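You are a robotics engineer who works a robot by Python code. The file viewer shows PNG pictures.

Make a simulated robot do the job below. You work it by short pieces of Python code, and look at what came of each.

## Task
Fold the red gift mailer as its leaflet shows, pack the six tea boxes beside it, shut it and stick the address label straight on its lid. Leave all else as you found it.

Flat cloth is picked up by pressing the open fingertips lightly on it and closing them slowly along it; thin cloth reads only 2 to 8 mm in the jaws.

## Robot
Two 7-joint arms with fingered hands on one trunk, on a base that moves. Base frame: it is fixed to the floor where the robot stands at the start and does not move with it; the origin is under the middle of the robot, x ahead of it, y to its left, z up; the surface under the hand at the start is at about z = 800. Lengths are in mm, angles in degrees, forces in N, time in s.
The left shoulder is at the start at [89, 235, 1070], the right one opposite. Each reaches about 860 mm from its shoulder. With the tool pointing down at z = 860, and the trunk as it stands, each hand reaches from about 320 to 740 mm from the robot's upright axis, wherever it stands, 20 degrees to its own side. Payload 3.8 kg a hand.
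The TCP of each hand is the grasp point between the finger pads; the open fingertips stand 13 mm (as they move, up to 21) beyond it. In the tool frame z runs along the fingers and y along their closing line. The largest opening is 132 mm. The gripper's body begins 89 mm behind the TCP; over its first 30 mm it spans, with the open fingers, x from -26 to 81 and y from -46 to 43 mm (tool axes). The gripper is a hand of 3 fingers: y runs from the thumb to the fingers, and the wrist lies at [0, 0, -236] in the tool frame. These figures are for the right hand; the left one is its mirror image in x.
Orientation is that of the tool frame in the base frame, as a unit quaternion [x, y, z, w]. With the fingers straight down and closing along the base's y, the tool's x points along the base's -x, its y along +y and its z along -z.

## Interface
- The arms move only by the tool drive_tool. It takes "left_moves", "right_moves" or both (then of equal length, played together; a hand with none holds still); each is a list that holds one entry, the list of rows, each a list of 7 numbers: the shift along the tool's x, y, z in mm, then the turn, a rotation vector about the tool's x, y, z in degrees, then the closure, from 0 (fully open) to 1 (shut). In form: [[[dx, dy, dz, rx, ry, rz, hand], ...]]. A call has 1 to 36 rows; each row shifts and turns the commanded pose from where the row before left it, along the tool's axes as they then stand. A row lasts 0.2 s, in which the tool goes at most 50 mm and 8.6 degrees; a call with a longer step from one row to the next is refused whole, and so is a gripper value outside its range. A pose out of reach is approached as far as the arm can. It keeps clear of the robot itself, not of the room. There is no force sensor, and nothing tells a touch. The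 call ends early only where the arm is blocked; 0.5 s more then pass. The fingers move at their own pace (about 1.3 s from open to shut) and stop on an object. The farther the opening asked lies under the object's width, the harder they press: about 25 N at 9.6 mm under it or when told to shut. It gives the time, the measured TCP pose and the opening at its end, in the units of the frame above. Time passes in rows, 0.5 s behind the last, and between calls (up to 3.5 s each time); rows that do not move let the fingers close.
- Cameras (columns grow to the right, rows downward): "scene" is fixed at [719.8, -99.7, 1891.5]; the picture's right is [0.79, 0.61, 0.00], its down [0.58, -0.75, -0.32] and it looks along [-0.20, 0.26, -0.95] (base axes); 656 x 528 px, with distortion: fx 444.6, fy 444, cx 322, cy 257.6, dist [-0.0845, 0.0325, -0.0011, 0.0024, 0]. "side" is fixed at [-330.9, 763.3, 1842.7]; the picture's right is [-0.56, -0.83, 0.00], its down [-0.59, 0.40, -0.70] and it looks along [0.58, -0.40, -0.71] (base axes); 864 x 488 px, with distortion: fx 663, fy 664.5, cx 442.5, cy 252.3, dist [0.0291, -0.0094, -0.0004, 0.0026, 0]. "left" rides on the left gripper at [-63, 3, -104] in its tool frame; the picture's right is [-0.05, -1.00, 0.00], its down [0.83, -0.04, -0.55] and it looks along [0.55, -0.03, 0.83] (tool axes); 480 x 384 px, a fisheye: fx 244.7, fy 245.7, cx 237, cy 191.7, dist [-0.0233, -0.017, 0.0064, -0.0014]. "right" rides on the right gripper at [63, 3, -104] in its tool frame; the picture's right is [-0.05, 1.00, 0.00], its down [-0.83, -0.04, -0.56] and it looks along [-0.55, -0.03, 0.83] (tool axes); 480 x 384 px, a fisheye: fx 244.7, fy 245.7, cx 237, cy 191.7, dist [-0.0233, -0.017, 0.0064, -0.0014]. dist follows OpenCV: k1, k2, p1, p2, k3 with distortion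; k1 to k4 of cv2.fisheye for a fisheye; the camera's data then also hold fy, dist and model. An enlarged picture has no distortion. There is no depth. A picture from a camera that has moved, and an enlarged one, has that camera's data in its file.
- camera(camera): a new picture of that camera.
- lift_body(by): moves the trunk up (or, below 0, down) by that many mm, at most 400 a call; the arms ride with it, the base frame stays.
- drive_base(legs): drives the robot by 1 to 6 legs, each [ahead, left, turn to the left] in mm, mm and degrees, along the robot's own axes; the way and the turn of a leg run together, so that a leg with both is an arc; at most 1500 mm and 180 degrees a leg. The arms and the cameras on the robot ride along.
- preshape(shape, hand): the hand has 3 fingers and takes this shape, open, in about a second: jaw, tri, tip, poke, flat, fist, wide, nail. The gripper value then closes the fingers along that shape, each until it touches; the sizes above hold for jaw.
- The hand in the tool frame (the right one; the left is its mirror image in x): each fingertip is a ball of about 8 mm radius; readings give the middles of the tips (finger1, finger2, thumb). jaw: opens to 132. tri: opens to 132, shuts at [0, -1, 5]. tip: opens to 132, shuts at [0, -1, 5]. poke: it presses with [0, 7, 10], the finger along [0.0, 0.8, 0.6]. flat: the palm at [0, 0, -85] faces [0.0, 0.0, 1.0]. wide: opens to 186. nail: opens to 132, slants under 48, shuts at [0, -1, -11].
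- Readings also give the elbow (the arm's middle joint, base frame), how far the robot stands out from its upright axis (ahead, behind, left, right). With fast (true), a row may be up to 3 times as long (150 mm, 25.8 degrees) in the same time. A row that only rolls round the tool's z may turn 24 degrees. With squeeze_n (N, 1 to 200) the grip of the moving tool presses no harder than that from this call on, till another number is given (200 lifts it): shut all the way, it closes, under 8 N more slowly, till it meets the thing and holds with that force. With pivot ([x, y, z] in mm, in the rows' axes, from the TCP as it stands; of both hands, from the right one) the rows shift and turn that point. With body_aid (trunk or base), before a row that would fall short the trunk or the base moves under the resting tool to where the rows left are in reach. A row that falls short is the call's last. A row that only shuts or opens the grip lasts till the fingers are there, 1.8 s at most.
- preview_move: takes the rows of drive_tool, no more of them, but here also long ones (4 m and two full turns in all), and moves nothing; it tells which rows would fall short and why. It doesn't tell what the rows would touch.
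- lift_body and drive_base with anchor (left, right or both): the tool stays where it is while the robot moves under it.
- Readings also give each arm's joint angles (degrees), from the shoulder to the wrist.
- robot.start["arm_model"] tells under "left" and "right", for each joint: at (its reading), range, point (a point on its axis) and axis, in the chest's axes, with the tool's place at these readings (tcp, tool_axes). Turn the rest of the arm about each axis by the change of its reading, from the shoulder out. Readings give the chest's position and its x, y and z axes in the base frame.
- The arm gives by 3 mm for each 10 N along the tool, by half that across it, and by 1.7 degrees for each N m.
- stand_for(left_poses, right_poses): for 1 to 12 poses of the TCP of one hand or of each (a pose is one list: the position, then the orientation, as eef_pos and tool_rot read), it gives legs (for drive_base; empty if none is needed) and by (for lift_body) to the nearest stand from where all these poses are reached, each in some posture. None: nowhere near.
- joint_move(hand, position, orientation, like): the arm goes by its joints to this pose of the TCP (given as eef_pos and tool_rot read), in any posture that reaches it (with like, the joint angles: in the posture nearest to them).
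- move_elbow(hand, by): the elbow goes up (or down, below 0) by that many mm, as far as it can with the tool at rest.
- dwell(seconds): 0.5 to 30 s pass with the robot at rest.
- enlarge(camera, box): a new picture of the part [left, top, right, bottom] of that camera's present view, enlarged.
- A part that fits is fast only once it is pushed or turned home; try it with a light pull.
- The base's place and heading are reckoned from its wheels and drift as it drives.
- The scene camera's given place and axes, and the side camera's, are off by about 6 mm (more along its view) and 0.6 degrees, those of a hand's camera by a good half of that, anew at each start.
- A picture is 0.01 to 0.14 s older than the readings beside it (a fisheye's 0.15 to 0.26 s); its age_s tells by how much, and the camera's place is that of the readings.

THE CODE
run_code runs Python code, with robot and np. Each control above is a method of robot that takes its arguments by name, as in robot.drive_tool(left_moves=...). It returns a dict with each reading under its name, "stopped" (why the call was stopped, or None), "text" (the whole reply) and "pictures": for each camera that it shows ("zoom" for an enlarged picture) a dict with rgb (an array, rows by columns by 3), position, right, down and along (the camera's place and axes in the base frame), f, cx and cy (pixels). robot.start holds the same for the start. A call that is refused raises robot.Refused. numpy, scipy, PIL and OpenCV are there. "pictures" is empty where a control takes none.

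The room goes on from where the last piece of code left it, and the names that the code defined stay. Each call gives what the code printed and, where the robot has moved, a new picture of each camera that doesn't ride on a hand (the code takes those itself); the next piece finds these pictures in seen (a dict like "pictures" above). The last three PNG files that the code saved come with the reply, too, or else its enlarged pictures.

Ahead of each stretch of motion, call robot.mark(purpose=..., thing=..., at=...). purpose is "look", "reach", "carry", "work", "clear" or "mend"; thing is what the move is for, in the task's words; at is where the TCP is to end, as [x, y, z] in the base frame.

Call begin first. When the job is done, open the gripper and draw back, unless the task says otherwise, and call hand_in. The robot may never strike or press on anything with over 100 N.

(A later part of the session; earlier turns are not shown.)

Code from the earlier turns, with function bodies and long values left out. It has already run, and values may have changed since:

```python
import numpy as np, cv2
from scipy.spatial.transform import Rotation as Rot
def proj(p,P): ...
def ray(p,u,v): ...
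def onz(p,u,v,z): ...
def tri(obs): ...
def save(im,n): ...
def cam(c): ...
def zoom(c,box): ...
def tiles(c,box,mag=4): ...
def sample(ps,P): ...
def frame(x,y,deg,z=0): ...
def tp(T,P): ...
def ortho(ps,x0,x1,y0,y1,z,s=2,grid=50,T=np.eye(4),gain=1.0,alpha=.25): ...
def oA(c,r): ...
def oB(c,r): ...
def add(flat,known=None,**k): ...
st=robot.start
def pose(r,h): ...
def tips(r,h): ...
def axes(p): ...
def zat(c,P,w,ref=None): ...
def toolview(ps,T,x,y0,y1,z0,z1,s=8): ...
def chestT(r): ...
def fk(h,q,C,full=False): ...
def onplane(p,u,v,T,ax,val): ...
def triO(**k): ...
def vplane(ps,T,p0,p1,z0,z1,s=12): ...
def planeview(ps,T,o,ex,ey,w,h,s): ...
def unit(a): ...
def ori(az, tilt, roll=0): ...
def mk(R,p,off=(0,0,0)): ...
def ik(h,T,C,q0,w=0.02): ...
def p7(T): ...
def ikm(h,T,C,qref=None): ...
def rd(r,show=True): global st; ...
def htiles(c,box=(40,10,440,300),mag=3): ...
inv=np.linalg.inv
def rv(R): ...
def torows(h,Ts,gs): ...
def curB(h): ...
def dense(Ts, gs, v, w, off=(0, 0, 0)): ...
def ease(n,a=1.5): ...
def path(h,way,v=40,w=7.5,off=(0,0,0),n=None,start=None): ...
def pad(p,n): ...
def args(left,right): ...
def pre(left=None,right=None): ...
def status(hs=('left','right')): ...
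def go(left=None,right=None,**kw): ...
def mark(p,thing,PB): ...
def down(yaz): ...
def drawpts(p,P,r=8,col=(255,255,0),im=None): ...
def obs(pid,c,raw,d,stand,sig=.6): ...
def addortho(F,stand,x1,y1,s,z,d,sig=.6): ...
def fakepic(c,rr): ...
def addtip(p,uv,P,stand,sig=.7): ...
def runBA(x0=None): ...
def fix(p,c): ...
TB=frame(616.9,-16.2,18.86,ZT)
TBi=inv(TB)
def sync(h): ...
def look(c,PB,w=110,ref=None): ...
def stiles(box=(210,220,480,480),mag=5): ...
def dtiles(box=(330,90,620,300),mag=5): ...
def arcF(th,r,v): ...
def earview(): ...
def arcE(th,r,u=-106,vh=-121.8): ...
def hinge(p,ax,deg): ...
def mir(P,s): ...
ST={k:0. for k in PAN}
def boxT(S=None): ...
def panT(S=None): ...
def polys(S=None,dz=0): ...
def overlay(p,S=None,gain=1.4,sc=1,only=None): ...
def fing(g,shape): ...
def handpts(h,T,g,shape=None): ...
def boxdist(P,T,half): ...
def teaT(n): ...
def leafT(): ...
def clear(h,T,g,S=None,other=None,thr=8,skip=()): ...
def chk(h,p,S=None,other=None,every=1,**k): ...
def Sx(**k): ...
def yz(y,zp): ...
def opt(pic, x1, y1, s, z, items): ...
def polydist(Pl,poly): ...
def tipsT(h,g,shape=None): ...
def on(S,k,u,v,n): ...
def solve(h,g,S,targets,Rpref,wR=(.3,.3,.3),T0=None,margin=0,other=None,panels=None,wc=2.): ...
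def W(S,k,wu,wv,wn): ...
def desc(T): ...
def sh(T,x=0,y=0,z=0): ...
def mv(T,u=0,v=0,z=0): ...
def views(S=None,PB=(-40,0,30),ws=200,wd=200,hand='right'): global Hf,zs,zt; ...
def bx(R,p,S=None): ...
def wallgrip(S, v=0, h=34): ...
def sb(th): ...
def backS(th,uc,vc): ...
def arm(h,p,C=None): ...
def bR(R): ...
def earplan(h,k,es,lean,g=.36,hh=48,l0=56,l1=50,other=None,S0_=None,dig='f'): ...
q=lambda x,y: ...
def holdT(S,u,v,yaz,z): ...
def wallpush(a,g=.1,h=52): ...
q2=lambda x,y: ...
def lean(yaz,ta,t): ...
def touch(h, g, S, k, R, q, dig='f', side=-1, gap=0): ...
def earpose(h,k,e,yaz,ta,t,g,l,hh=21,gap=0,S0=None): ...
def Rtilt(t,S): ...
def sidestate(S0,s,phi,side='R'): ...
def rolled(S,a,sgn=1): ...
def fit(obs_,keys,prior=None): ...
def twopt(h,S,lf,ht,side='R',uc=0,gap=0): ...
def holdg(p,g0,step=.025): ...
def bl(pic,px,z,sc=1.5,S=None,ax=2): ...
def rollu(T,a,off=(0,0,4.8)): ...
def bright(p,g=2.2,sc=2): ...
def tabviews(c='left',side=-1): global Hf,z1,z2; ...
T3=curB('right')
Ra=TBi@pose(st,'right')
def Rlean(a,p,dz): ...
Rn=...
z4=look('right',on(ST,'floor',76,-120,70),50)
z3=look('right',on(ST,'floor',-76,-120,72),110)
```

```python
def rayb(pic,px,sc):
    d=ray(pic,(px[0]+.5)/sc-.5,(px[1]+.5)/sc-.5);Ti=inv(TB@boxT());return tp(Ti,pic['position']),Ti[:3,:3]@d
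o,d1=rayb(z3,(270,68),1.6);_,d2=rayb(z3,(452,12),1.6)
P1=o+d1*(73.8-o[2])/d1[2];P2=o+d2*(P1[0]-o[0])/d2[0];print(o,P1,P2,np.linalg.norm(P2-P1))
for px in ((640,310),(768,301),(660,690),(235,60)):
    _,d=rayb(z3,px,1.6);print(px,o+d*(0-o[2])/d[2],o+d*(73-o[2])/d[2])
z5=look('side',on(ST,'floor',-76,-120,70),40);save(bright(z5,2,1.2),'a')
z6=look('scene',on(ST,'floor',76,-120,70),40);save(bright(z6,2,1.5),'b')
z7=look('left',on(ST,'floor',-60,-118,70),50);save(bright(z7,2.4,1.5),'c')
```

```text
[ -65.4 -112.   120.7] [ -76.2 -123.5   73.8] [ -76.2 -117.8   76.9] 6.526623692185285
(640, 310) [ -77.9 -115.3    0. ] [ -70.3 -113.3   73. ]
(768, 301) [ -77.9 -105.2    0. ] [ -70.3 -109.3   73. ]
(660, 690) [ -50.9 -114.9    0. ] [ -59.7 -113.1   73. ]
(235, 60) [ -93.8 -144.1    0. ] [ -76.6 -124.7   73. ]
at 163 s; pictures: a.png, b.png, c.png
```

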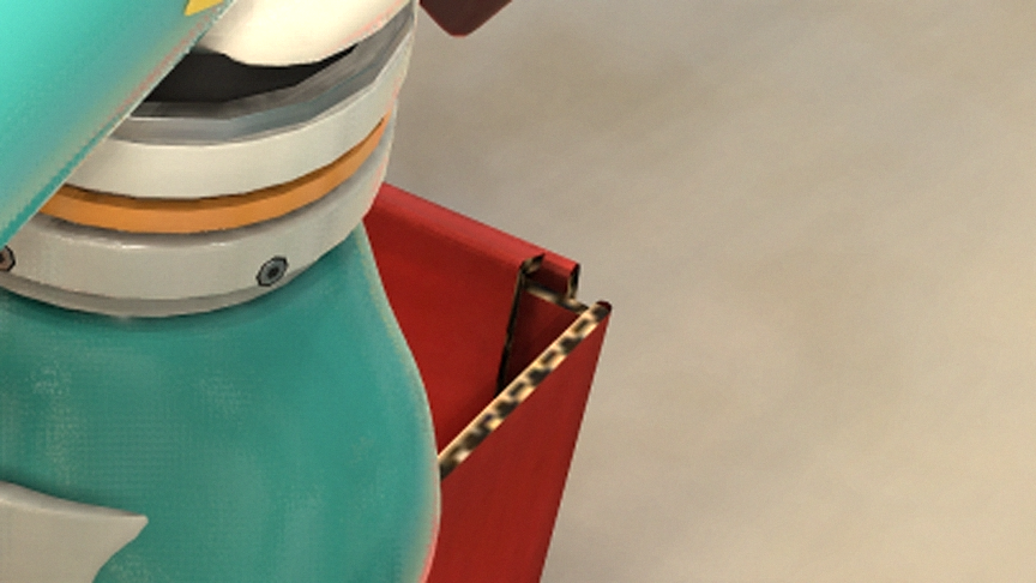

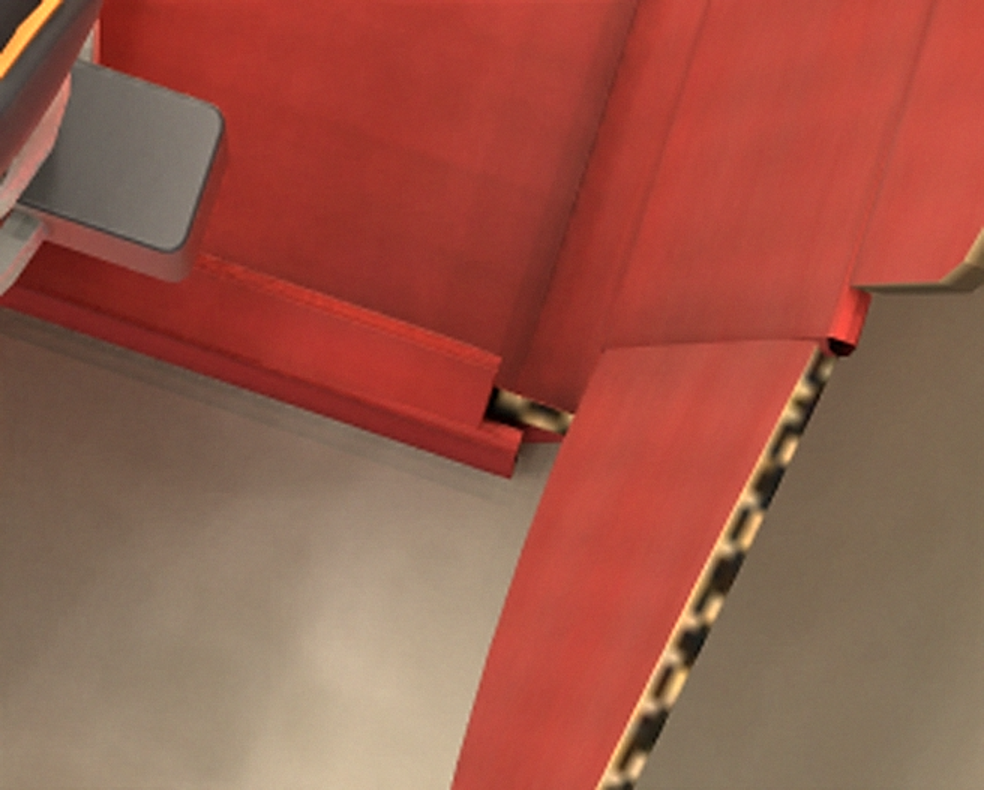

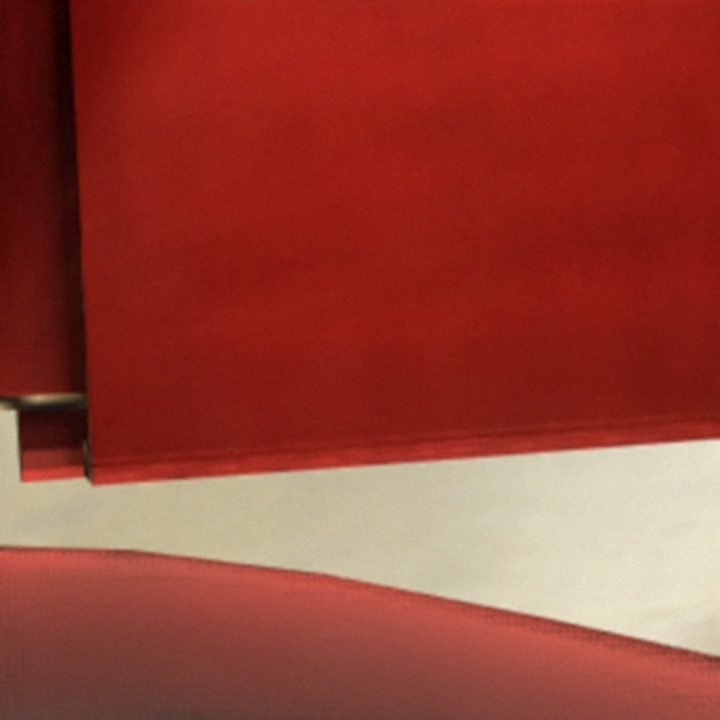

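```python
ST.update(sidestate(ST,90,180))
Rn=(Rlean(10,10,4.5),.92);print(desc(Rn[0]),clear('right',Rn[0],.92,ST,thr=7,skip=('eFR','eBR'),other=(mv(curB('left'),0,200,200),1)))
for az,t,uu in ((-80,45,52),(-80,38,53),(-82,32,53)):
    T=mk(bR(ori(az,t)),on(ST,'floor',uu,-117.5,84),[0,0,3])
    print('   ',az,t,clear('left',T,1.,ST,other=Rn,thr=14,skip=('TR','IR','SR','eBR')),[q_.round() for q_ in ikm('left',TB@T,chestT(st))])
TP=mk(bR(ori(-81,38)),on(ST,'floor',52,-117.5,84),[0,0,3])
L0=curB('left')
pl=[(L0,.7)]+path('left',[(mv(L0,0,0,58),.7),(mk(lean(225,-90,15),[-45,55,125]),.85),(mv(TP,-4,38,26),1.),(mv(TP,0,0,12),1.)],v=30,w=8,start=(L0,.7))
print(len(pl));chk('left',pl,thr=10,other=[Rn])
for x in arm('left',pl)[::3]: print(x)
pre(pl,None)
```

```text
tcp [-10. -73.  16.] tilt 13 toward 38 yaz 92 {'table:f1tip': 3.6, 'table:thtip': 2.0, 'floor:f1tip': 1.4, 'floor:f1d': 6.6, 'floor:f2tip': 5.6, 'floor:thtip': 4.6, 'SR:thtip': -0.3, 'SR:thd': 0.8, 'SR:thm': 4.2, 'IR:f1tip': 1.3, 'IR:f1d': 0.4, 'IR:f1m': -0.2, 'IR:f2tip': 1.2, 'IR:f2d': 0.2, 'IR:f2m': -0.3}
    -80 45 {} [array([ 87.,  41., -44.,  94., -97.,  65., 162.])]
    -80 38 {} [array([ 92.,  39., -47.,  91., -97.,  71., 165.])]
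    -82 32 {'lid:box': 12.9, 'other:f1p': 11.4, 'other:cam': 12.7} [array([ 96.,  37., -48.,  87., -97.,  77., 163.])]
20
19 {'TR:thtip': 6.1, 'IR:thtip': 7.7, 'other:f1p': 8.5}
(array([ 99.,  51., -63., 121., -98.,  97.,  89.]), array([-140.,  367.,  242.]), np.float64(0.0))
(array([105.,  52., -57., 119., -88., 101.,  92.]), array([-136.,  364.,  279.]), np.float64(0.0))
(array([104.,  54., -54., 113., -85.,  97., 107.]), array([-141.,  375.,  277.]), np.float64(0.0))
(array([101.,  55., -52., 108., -84.,  92., 121.]), array([-146.,  385.,  268.]), np.float64(0.0))
(array([ 98.,  55., -49., 103., -83.,  84., 136.]), array([-150.,  389.,  251.]), np.float64(0.0))
(array([ 95.,  53., -48.,  99., -85.,  75., 153.]), array([-150.,  384.,  232.]), np.float64(0.0))
(array([ 96.,  43., -51.,  92., -92.,  69., 164.]), array([-131.,  335.,  217.]), np.float64(0.0))
every row is in reach
left fingertips at the last pose, as now bent (base frame): [[671.0, -79.0, 901.0], [693.0, -67.0, 901.0], [677.0, -63.0, 892.0]]
at 163 s; pictures: scene, side
```

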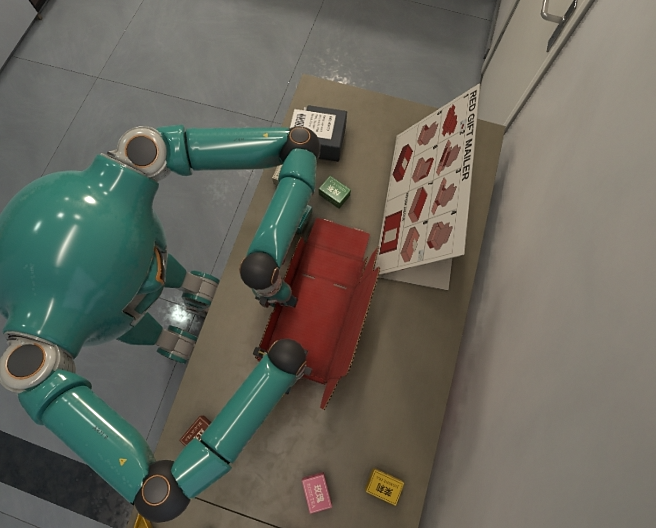

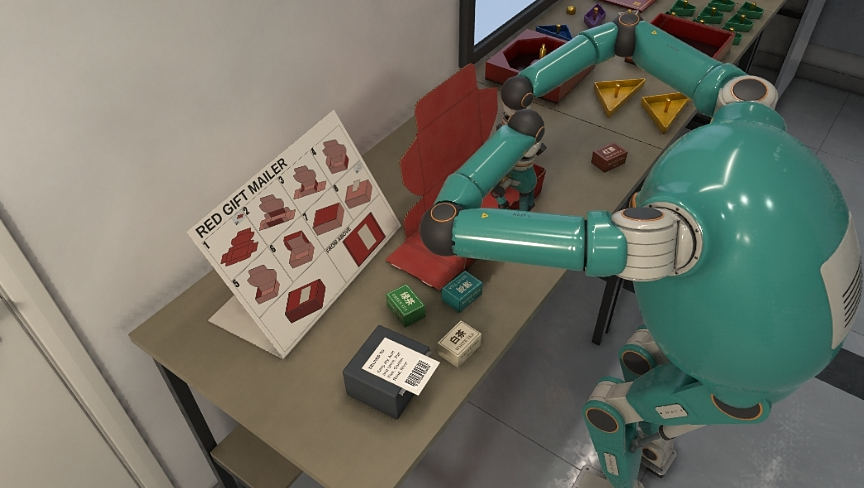

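```python
Rc=curB('right');Rt_=Rn[0]@inv(Ra)@Rc;Rt_=mv(Rt_,0,0,-.5)
pr=[(Rc,1.)]+path('right',[Rt_],v=3,w=3.5,start=(Rc,1.))
mark('work','rolled edge of the right side wall',TP)
go(right=pr,squeeze_n=10)
pl=[(L0,.7)]+path('left',[(mv(L0,0,0,58),.7),(mk(lean(225,-90,15),[-45,55,125]),.85),(mv(TP,-4,38,26),1.),(mv(TP,0,3,12),1.)],v=34,w=8.2,start=(L0,.7))
go(left=pl,squeeze_n=45)
Hl=fix(cam('left'),'left');save(overlay(Hl,ST,sc=2,only=['floor','TR','IR']),'a')
Hf=fix(cam('right'),'right');save(overlay(Hf,ST,sc=2,only=['floor']),'b')
zt=look('scene',(10,-60,70),110);save(overlay(zt,ST,sc=1.5,only=['TR']),'c')
```

```text
t 164.5
left tcp [-94.7  72.7  42.2] err [1.2 2.1 2.5] rot [-0.  -0.2  0.1] w 0.0 
   tips [[-100.8, 84.7, 37.0], [-101.9, 61.4, 37.7], [-87.5, 72.2, 39.0]] tool [[-11.9, 6.7, 4.7], [11.4, 7.4, 3.9], [0.4, -6.9, 3.8]] 
   q [ 99.  51. -62. 121. -98.  97.  89.] elbow [-138.  370.  244.]
right tcp [-10.4 -72.9  14.5] err [-1.9 -0.9 -0.3] rot [-0.   0.1 -0. ] w 10.6 
   tips [[-21.7, -62.7, 10.2], [1.7, -61.6, 14.0], [-9.8, -85.5, 9.4]] tool [[11.7, 10.0, 3.6], [-12.0, 10.8, 4.1], [0.4, -13.1, 3.4]] 
   q [111.  57. -83. 110.  82. -70. -12.] elbow [-141. -386.  297.]
t 169.8
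left tcp [ 41.4 -64.1  98.2] err [-0.4  0.9 -1.2] rot [ 0.4  0.3 -0.1] w 0.0 
   tips [[30.2, -69.6, 96.9], [53.1, -65.8, 96.8], [42.1, -64.9, 97.1]] tool [[-11.9, 2.0, 3.3], [11.3, 2.0, 3.3], [0.6, 0.0, 1.4]] 
   q [100.  44. -56.  91. -89.  65. 165.] elbow [-129.  335.  227.]
right tcp [-10.2 -72.5  14.5] err [-1.6 -0.5 -0.3] rot [ 0.1  0.  -0. ] w 10.6 
   tips [[-21.4, -62.2, 10.3], [1.6, -63.1, 14.6], [-9.1, -83.7, 9.5]] tool [[11.7, 10.0, 3.6], [-11.7, 9.0, 3.2], [-0.1, -11.8, 3.6]] 
   q [112.  57. -84. 110.  83. -69. -12.] elbow [-141. -385.  300.]
at 172 s; pictures: scene, side, a.png, b.png, c.png
```

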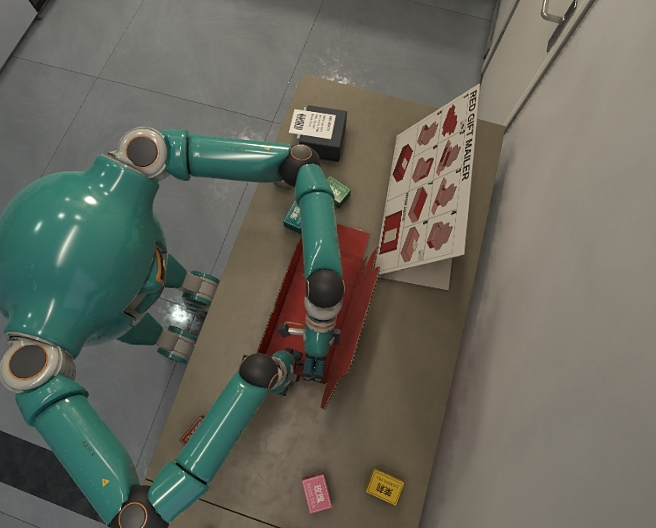

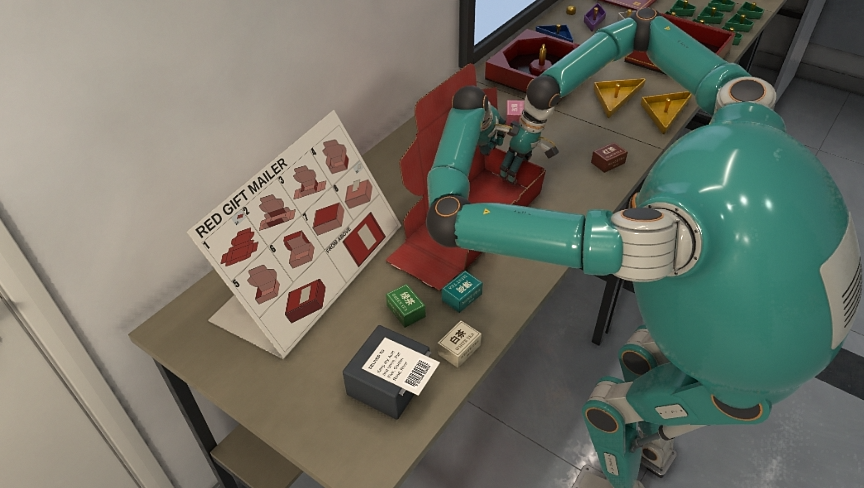

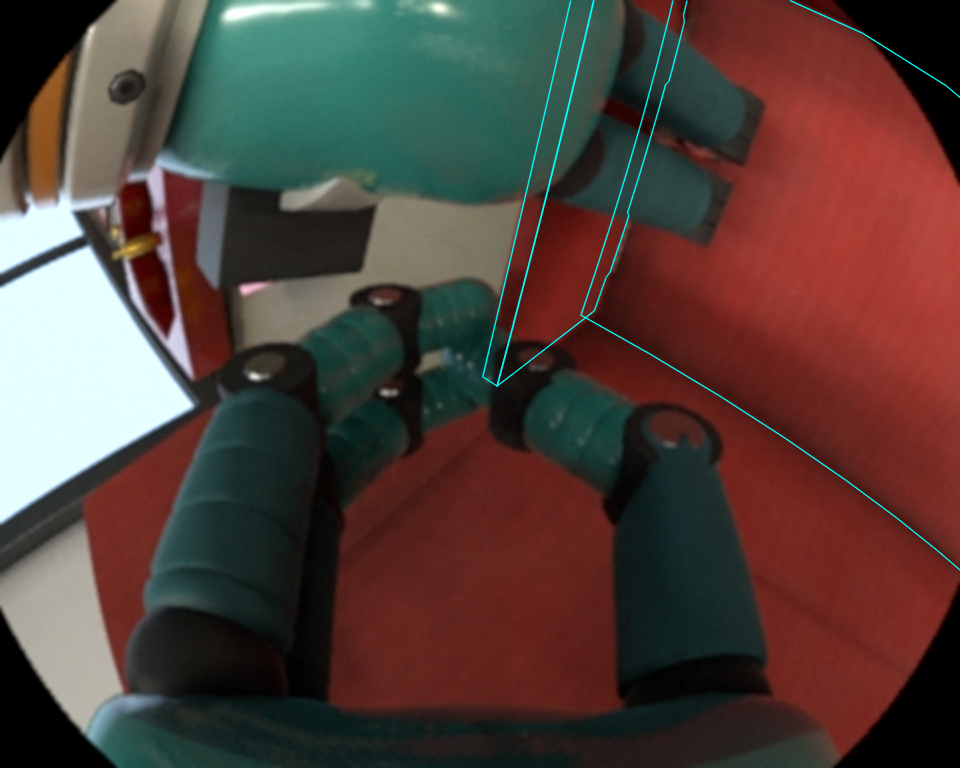

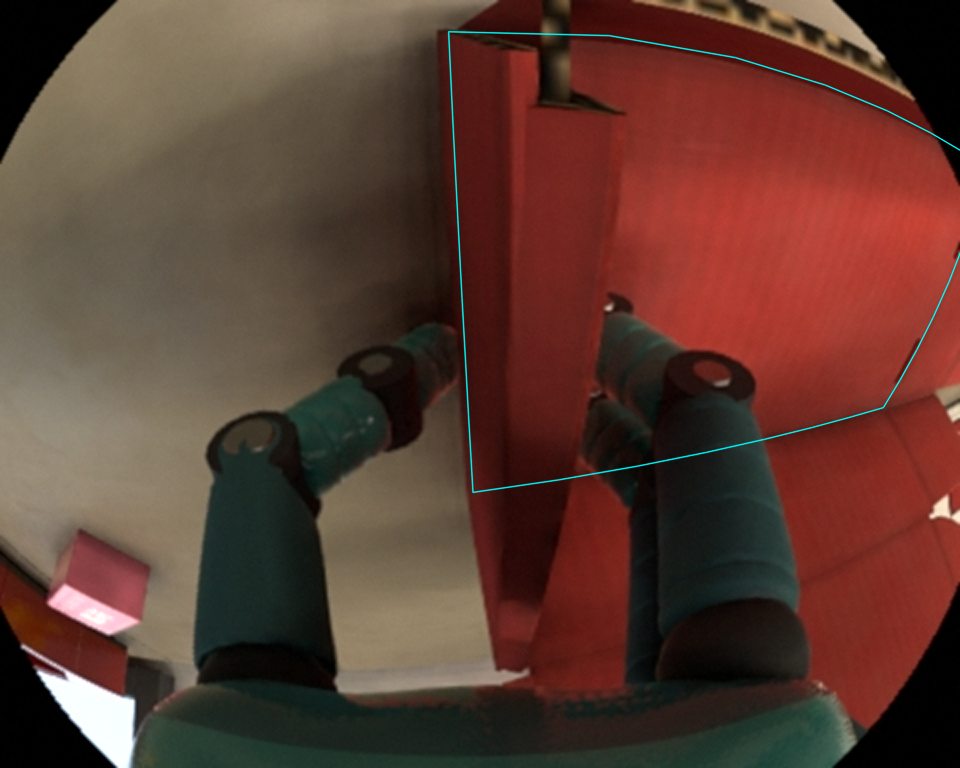

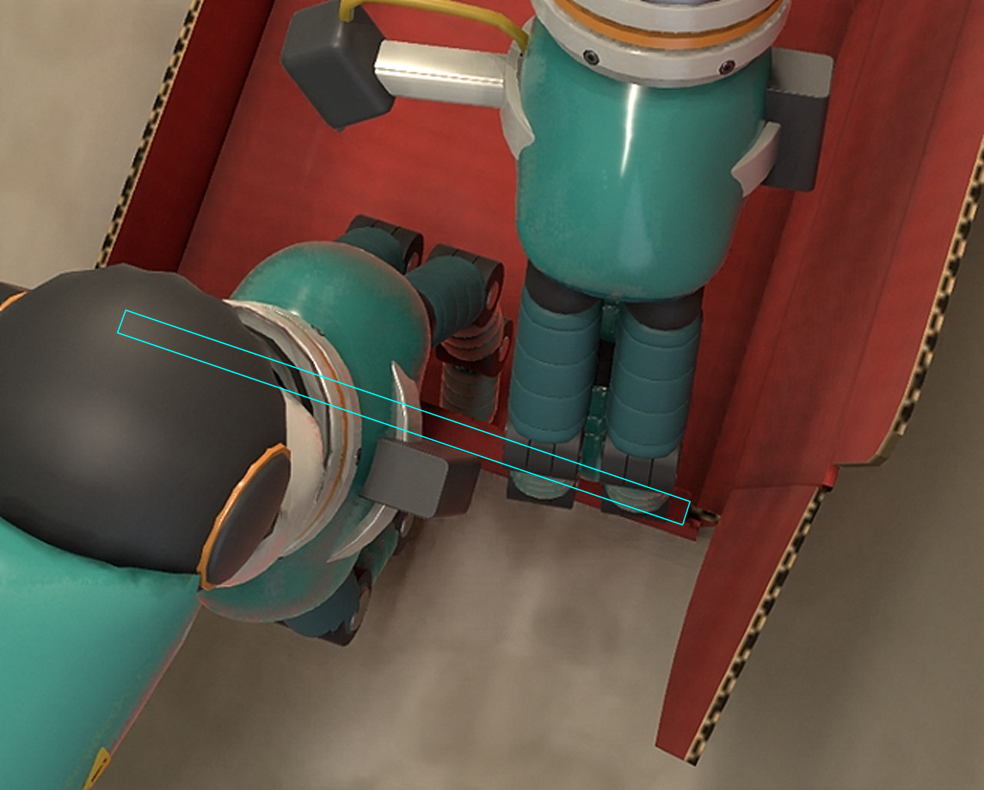

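```python
def tabs3():
    a=look('left',on(ST,'floor',42,-116,2),42);b=look('side',on(ST,'floor',-50,-116,20),60);c=look('right',on(ST,'floor',-76,-119,73),120)
    A=bright(a,2.4,1);B=bright(b,2.2,480/488);C=bright(c,2.2,1)
    return np.hstack([A[:478],B[:478,150:700],C[:478]])
im0=tabs3()
T=mv(curB('left'),0,-4,-11)
pl=path('left',[T],v=6);pl+=path('left',[mv(T,0,0,-11)],v=3,start=pl[-1])
go(left=pl+[pl[-1]])
im1=tabs3();save(np.vstack([im0,im1]),'a')
```

```text
t 177.2
left tcp [ 42.5 -68.3  83.3] err [0.7 0.7 5.9] rot [-0.3 -0.2 -0. ] w 0.0 
   tips [[32.8, -77.9, 83.3], [56.2, -73.0, 82.4], [43.4, -69.6, 82.1]] tool [[-11.2, 6.2, 4.8], [12.7, 4.8, 5.0], [0.7, 0.4, 1.8]] 
   q [ 98.  44. -57.  91. -90.  63. 164.] elbow [-129.  334.  222.]
right tcp [-10.3 -72.6  14.6] err [-1.8 -0.5 -0.2] rot [-0.1 -0.  -0. ] w 10.6 
   tips [[-21.5, -62.3, 10.3], [1.5, -63.1, 14.7], [-9.4, -85.2, 10.6]] tool [[11.7, 10.0, 3.6], [-11.7, 9.0, 3.2], [-0.1, -13.1, 2.4]] 
   q [112.  57. -84. 110.  83. -69. -12.] elbow [-141. -385.  300.]
at 177 s; pictures: scene, side, a.png
```

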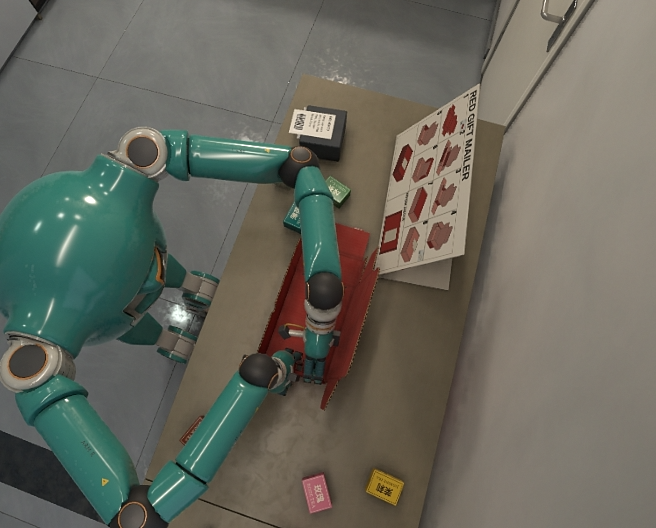

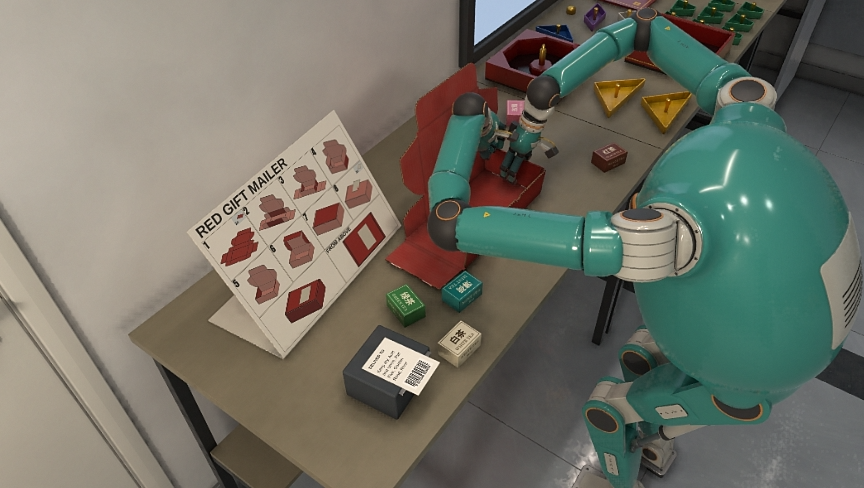

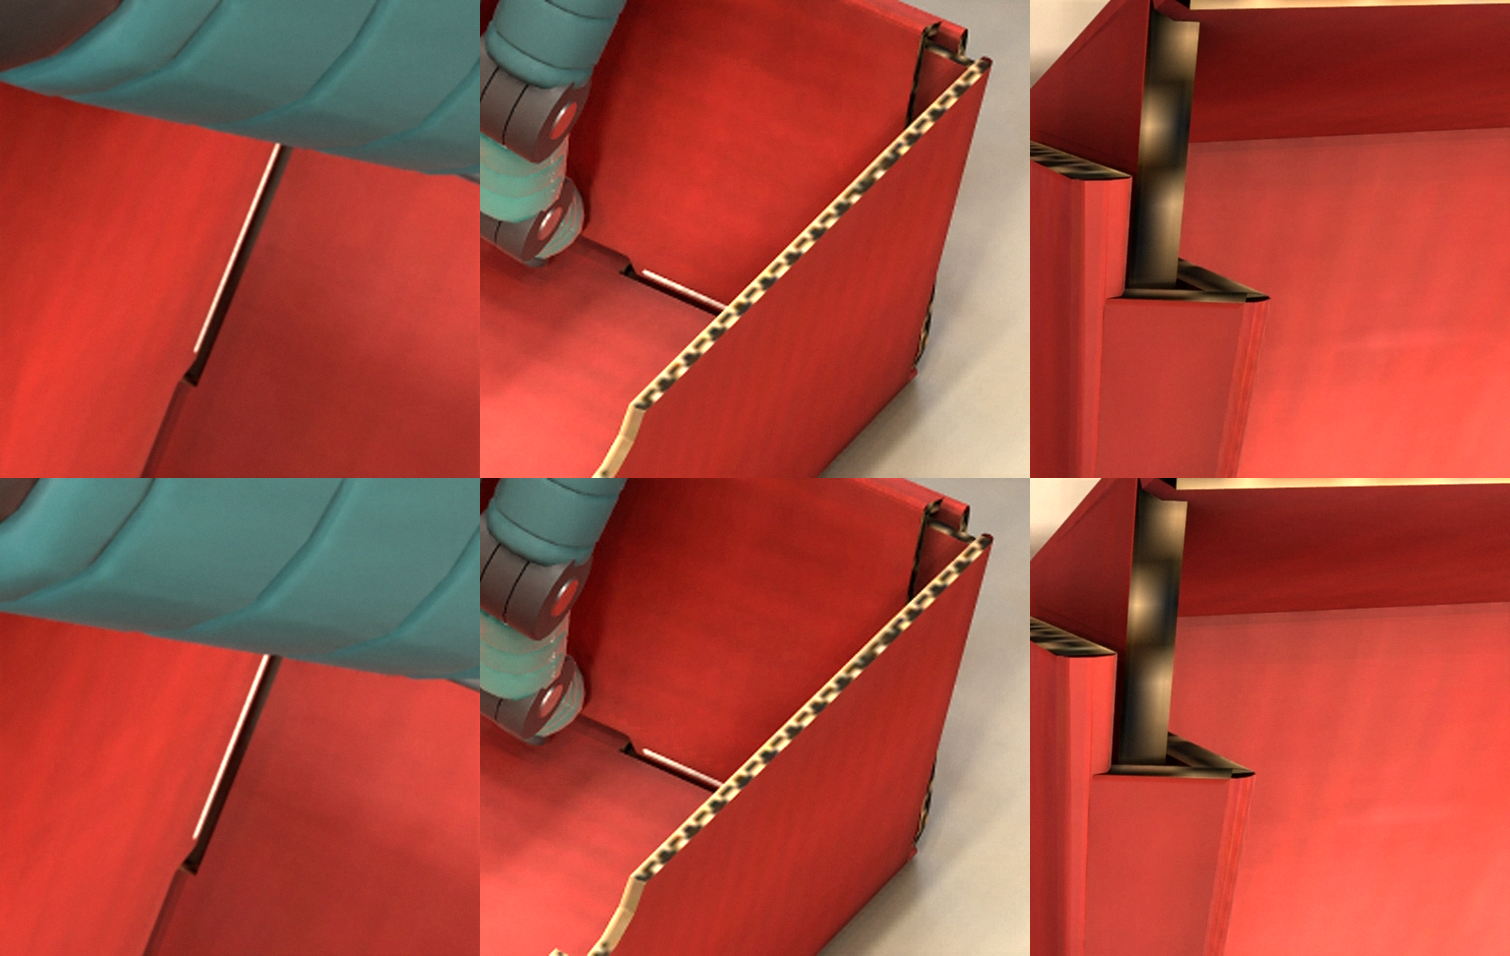

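```python
T=mv(curB('right'),0,0,2)
go(right=[(T,.9)]*3,squeeze_n=25)
im0=tabs3()
go(right=[(T,.8)]*3)
im1=tabs3();save(np.vstack([im0,im1]),'a')
```

```text
t 177.9
left tcp [ 42.6 -68.3  83. ] err [0.8 0.6 5.6] rot [-0.3 -0.1 -0.1] w 0.0 
   tips [[32.8, -77.9, 83.1], [56.3, -73.0, 82.1], [43.5, -69.6, 81.8]] tool [[-11.2, 6.2, 4.8], [12.7, 4.8, 5.0], [0.7, 0.4, 1.8]] 
   q [ 98.  44. -57.  91. -90.  63. 164.] elbow [-129.  334.  222.]
right tcp [-12.7 -72.3  14.5] err [-4.2 -0.2 -2.3] rot [-0.1 -0.  -0. ] w 12.0 
   tips [[-23.9, -60.3, 9.6], [-0.4, -61.4, 13.8], [-12.2, -86.1, 8.7]] tool [[11.7, 11.6, 4.4], [-12.1, 10.3, 4.3], [0.6, -14.5, 3.9]] 
   q [112.  57. -84. 110.  83. -70. -11.] elbow [-144. -385.  301.]
t 178.9
left tcp [ 42.6 -68.4  83. ] err [0.8 0.5 5.6] rot [-0.3 -0.2 -0. ] w 0.0 
   tips [[32.8, -78.0, 83.0], [56.2, -73.1, 82.1], [43.5, -69.7, 81.8]] tool [[-11.2, 6.2, 4.8], [12.7, 4.8, 5.0], [0.7, 0.4, 1.8]] 
   q [ 98.  44. -57.  91. -90.  63. 164.] elbow [-131.  333.  223.]
right tcp [-11.3 -72.2  15.4] err [-2.7 -0.2 -1.4] rot [ 0.  -0.1 -0. ] w 26.3 
   tips [[-22.7, -50.7, 11.4], [0.8, -49.7, 15.9], [-9.4, -93.4, 8.4]] tool [[11.8, 21.2, 4.8], [-12.2, 22.0, 4.6], [-0.4, -21.9, 4.3]] 
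   q [112.  57. -84. 110.  83. -70. -11.] elbow [-144. -385.  301.]
at 179 s; pictures: scene, side, a.png
```

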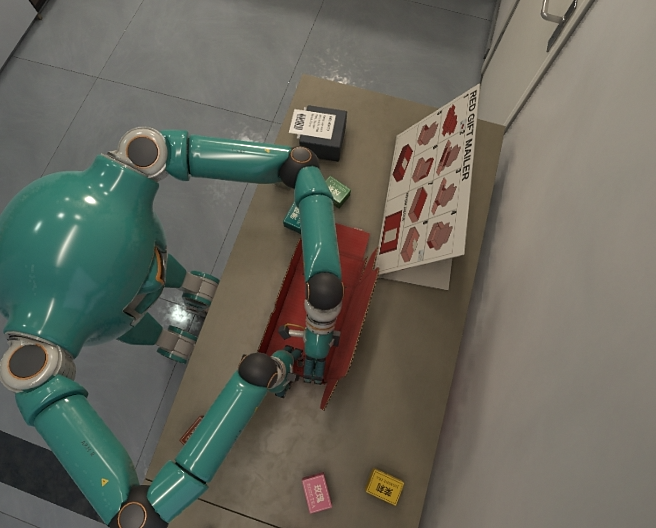

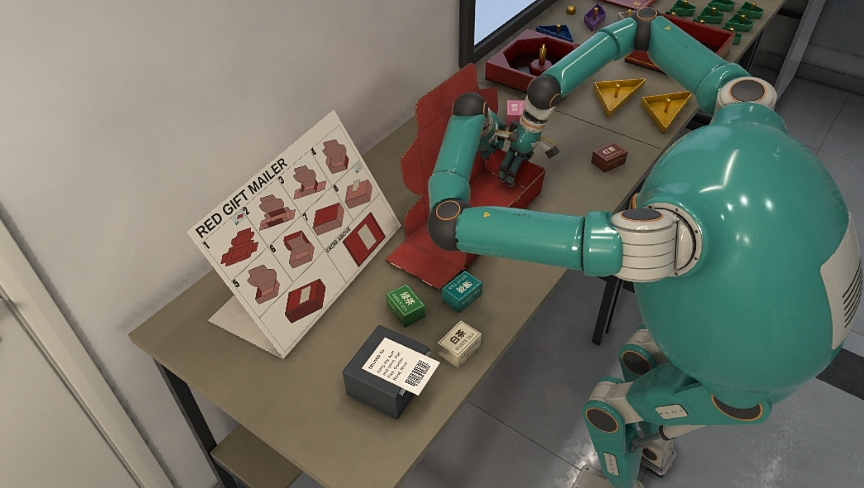

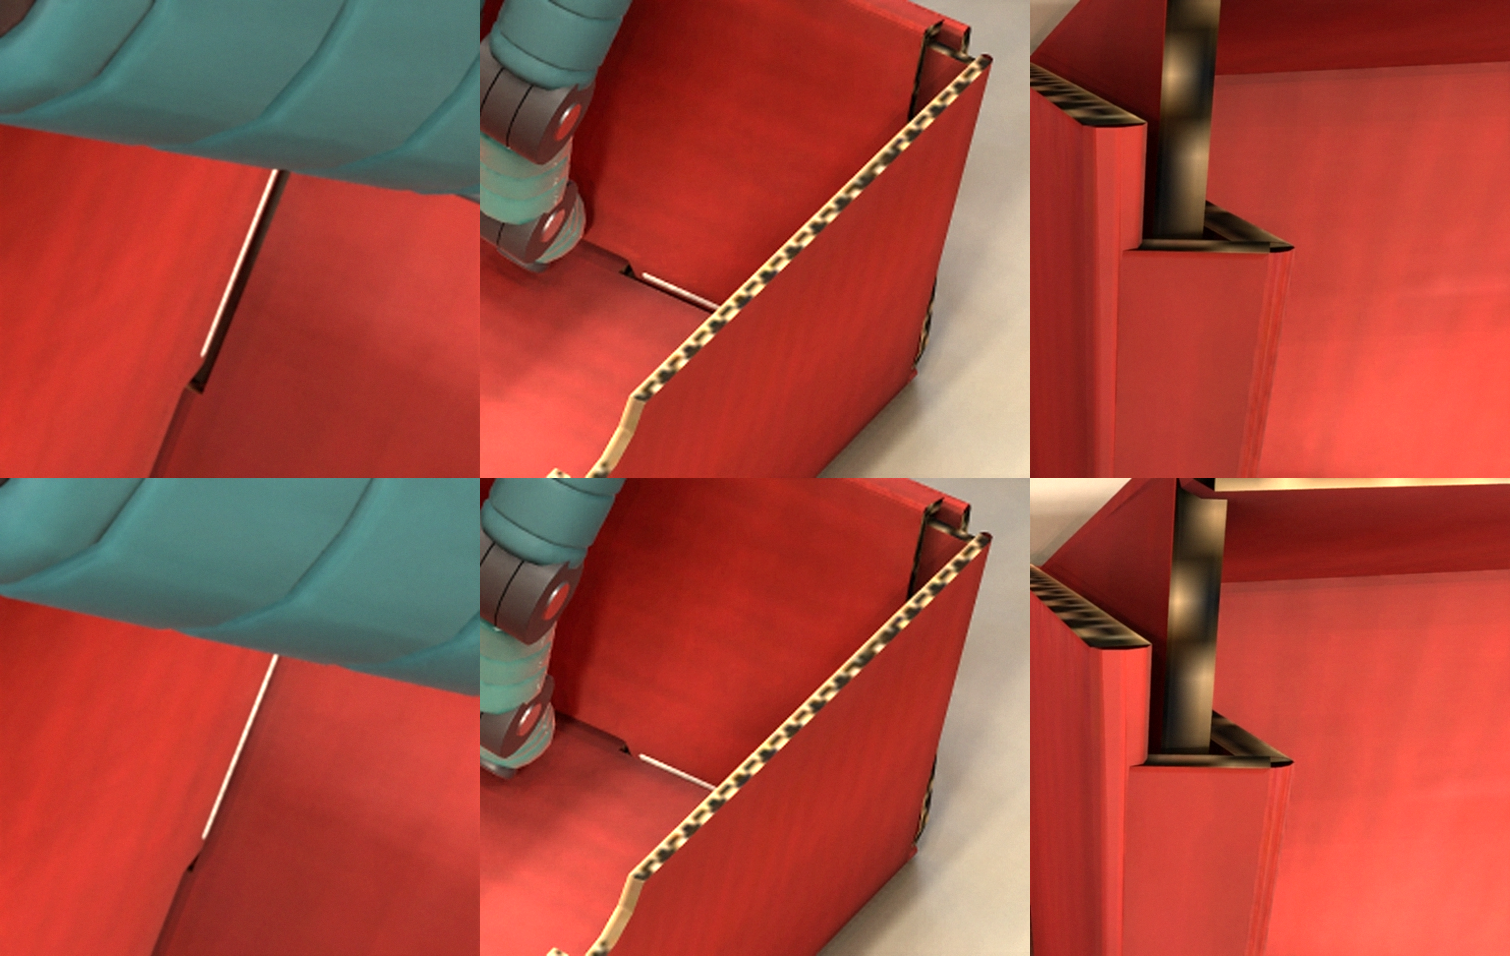

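```python
T=mv(curB('left'),0,3,-8)
pl=path('left',[T],v=2.5)
go(left=pl+[pl[-1]])
im0=im1;im1=tabs3();save(np.vstack([im0,im1]),'a')
b=look('side',on(ST,'floor',-35,-116,2),30);save(bright(b,2.2,1.2),'b')
```

```text
t 180.4
left tcp [ 40.9 -64.6  81. ] err [-0.9  1.4 11.6] rot [-0.7 -0.6 -0.1] w 0.0 
   tips [[30.4, -75.4, 81.0], [53.9, -71.5, 80.8], [41.4, -66.7, 83.1]] tool [[-12.1, 7.0, 5.5], [11.7, 6.8, 5.8], [0.2, 3.0, -0.3]] 
   q [ 97.  44. -57.  92. -90.  62. 163.] elbow [-132.  338.  219.]
right tcp [-11.5 -72.3  15.7] err [-2.9 -0.2 -1.1] rot [-0.1 -0.2  0.1] w 25.4 
   tips [[-23.0, -50.8, 11.6], [0.6, -49.7, 16.2], [-9.6, -93.4, 8.8]] tool [[11.8, 21.2, 4.8], [-12.2, 22.0, 4.6], [-0.4, -21.9, 4.3]] 
   q [112.  57. -84. 110.  83. -70. -11.] elbow [-144. -385.  301.]
at 180 s; pictures: scene, side, a.png, b.png
```

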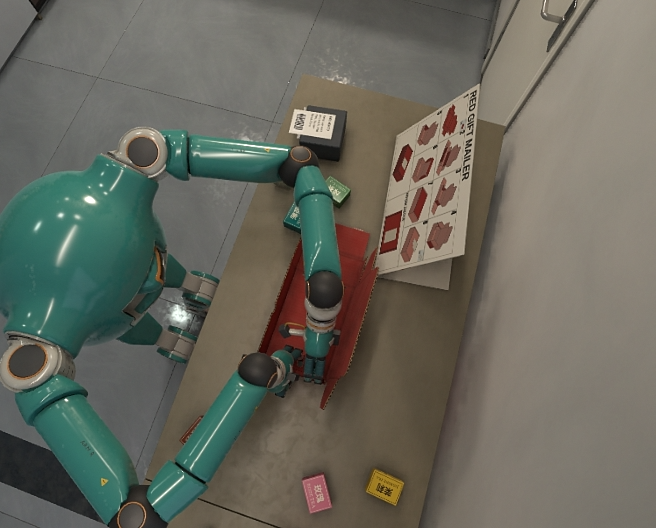

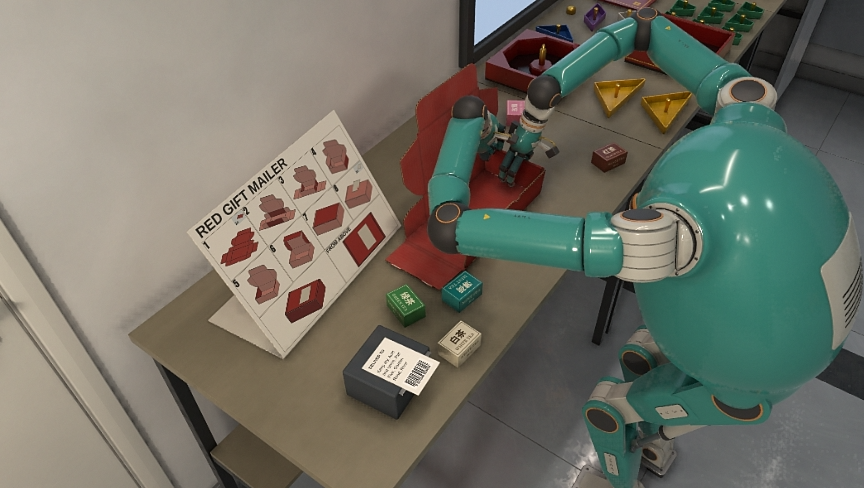

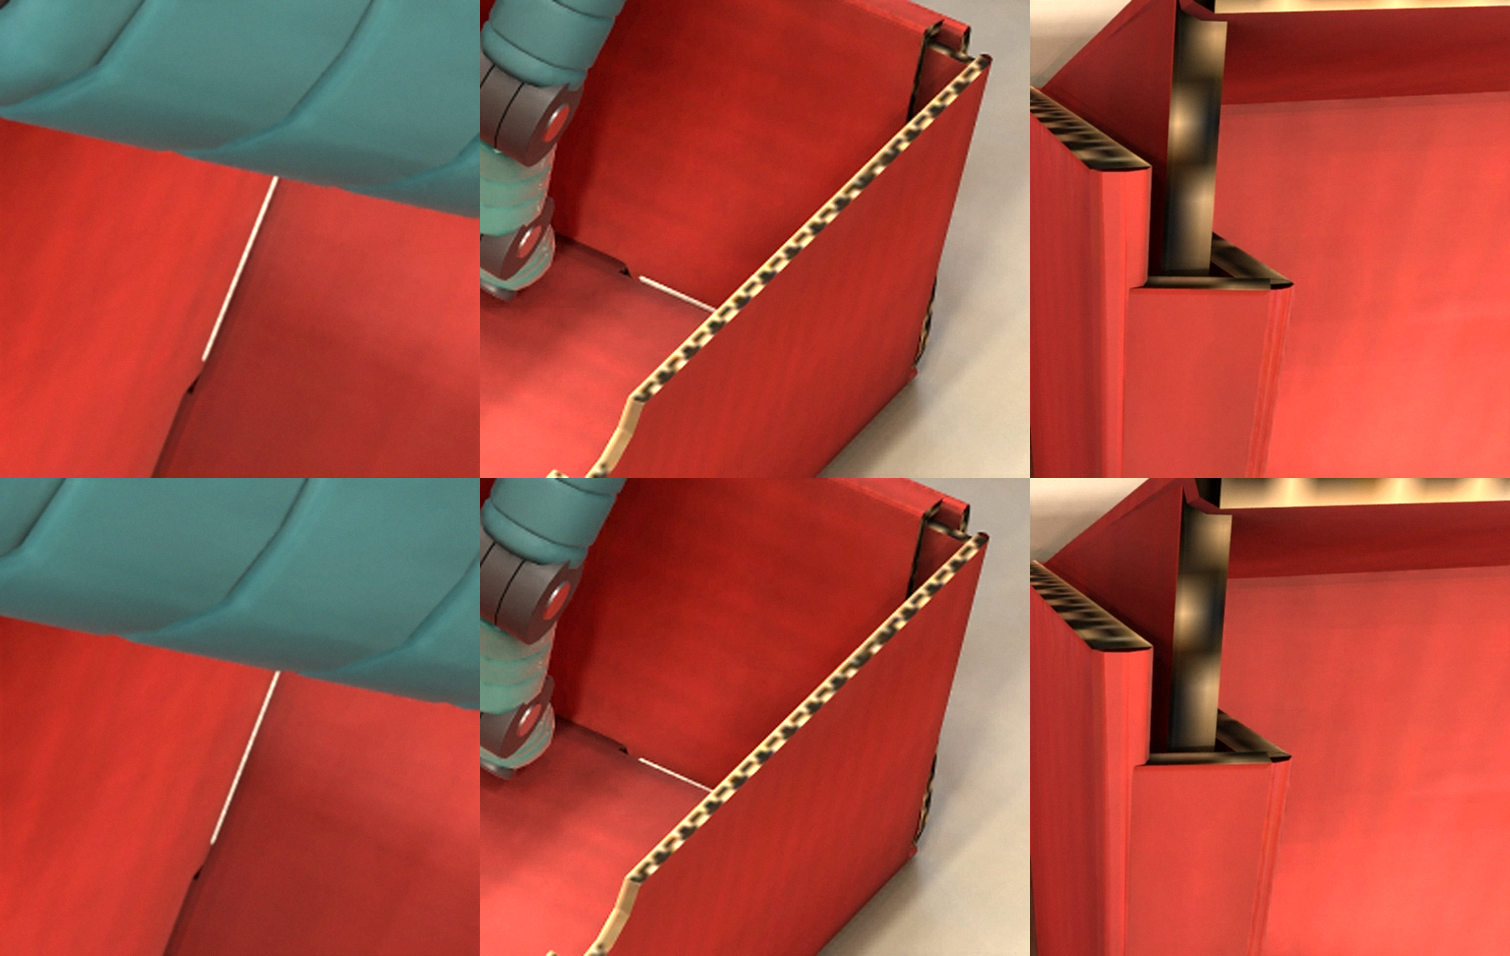

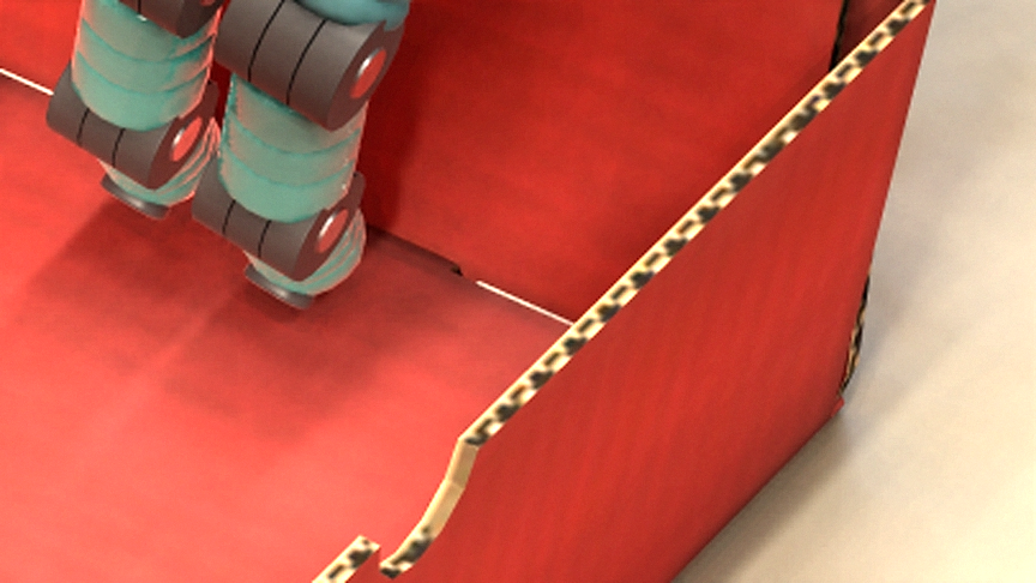

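```python
T=mv(curB('left'),0,1,-4)
go(left=path('left',[T],v=2)+[(T,1.)])
im0=tabs3()
T2=mv(T,0,-2,17)
go(left=path('left',[T2],v=3.5))
im1=tabs3();save(np.vstack([im0,im1]),'a')
b=look('side',on(ST,'floor',-35,-116,2),30);save(bright(b,2.2,1.2),'b')
```

```text
t 181.5
left tcp [ 41.4 -65.5  78.8] err [-0.4 -0.5 13.4] rot [-0.9 -0.6 -0.1] w 0.0 
   tips [[31.0, -76.3, 78.8], [54.3, -73.0, 79.7], [42.2, -68.3, 82.3]] tool [[-12.1, 7.0, 5.5], [11.5, 7.9, 5.4], [0.3, 4.4, -0.9]] 
   q [ 97.  44. -57.  92. -90.  62. 163.] elbow [-132.  340.  214.]
right tcp [-11.8 -72.2  15.7] err [-3.2 -0.1 -1.1] rot [-0.1 -0.2  0.1] w 25.9 
   tips [[-23.3, -50.7, 11.6], [0.3, -49.6, 16.2], [-9.9, -93.3, 8.8]] tool [[11.8, 21.2, 4.8], [-12.2, 22.0, 4.6], [-0.4, -21.9, 4.3]] 
   q [112.  57. -84. 110.  83. -70. -11.] elbow [-144. -385.  301.]
t 183.4
left tcp [ 41.5 -65.9  84.2] err [-0.3  1.1  1.8] rot [ 0.1 -0.1 -0.1] w 0.0 
   tips [[30.5, -74.9, 82.9], [54.8, -71.6, 82.7], [42.0, -66.6, 84.1]] tool [[-12.4, 4.8, 5.4], [12.1, 5.2, 6.0], [0.3, 0.6, 0.6]] 
   q [ 98.  44. -57.  91. -90.  64. 164.] elbow [-130.  334.  222.]
right tcp [ -9.6 -71.8  15.7] err [-1.1  0.2 -1.1] rot [-0.1 -0.2  0.2] w 27.1 
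   tips [[-21.2, -50.3, 11.6], [2.4, -49.3, 16.2], [-7.7, -94.3, 9.0]] tool [[11.8, 21.2, 4.8], [-12.2, 22.0, 4.6], [-0.4, -23.2, 3.9]] 
   q [112.  57. -84. 110.  83. -70. -11.] elbow [-143. -384.  302.]
at 183 s; pictures: scene, side, a.png, b.png
```

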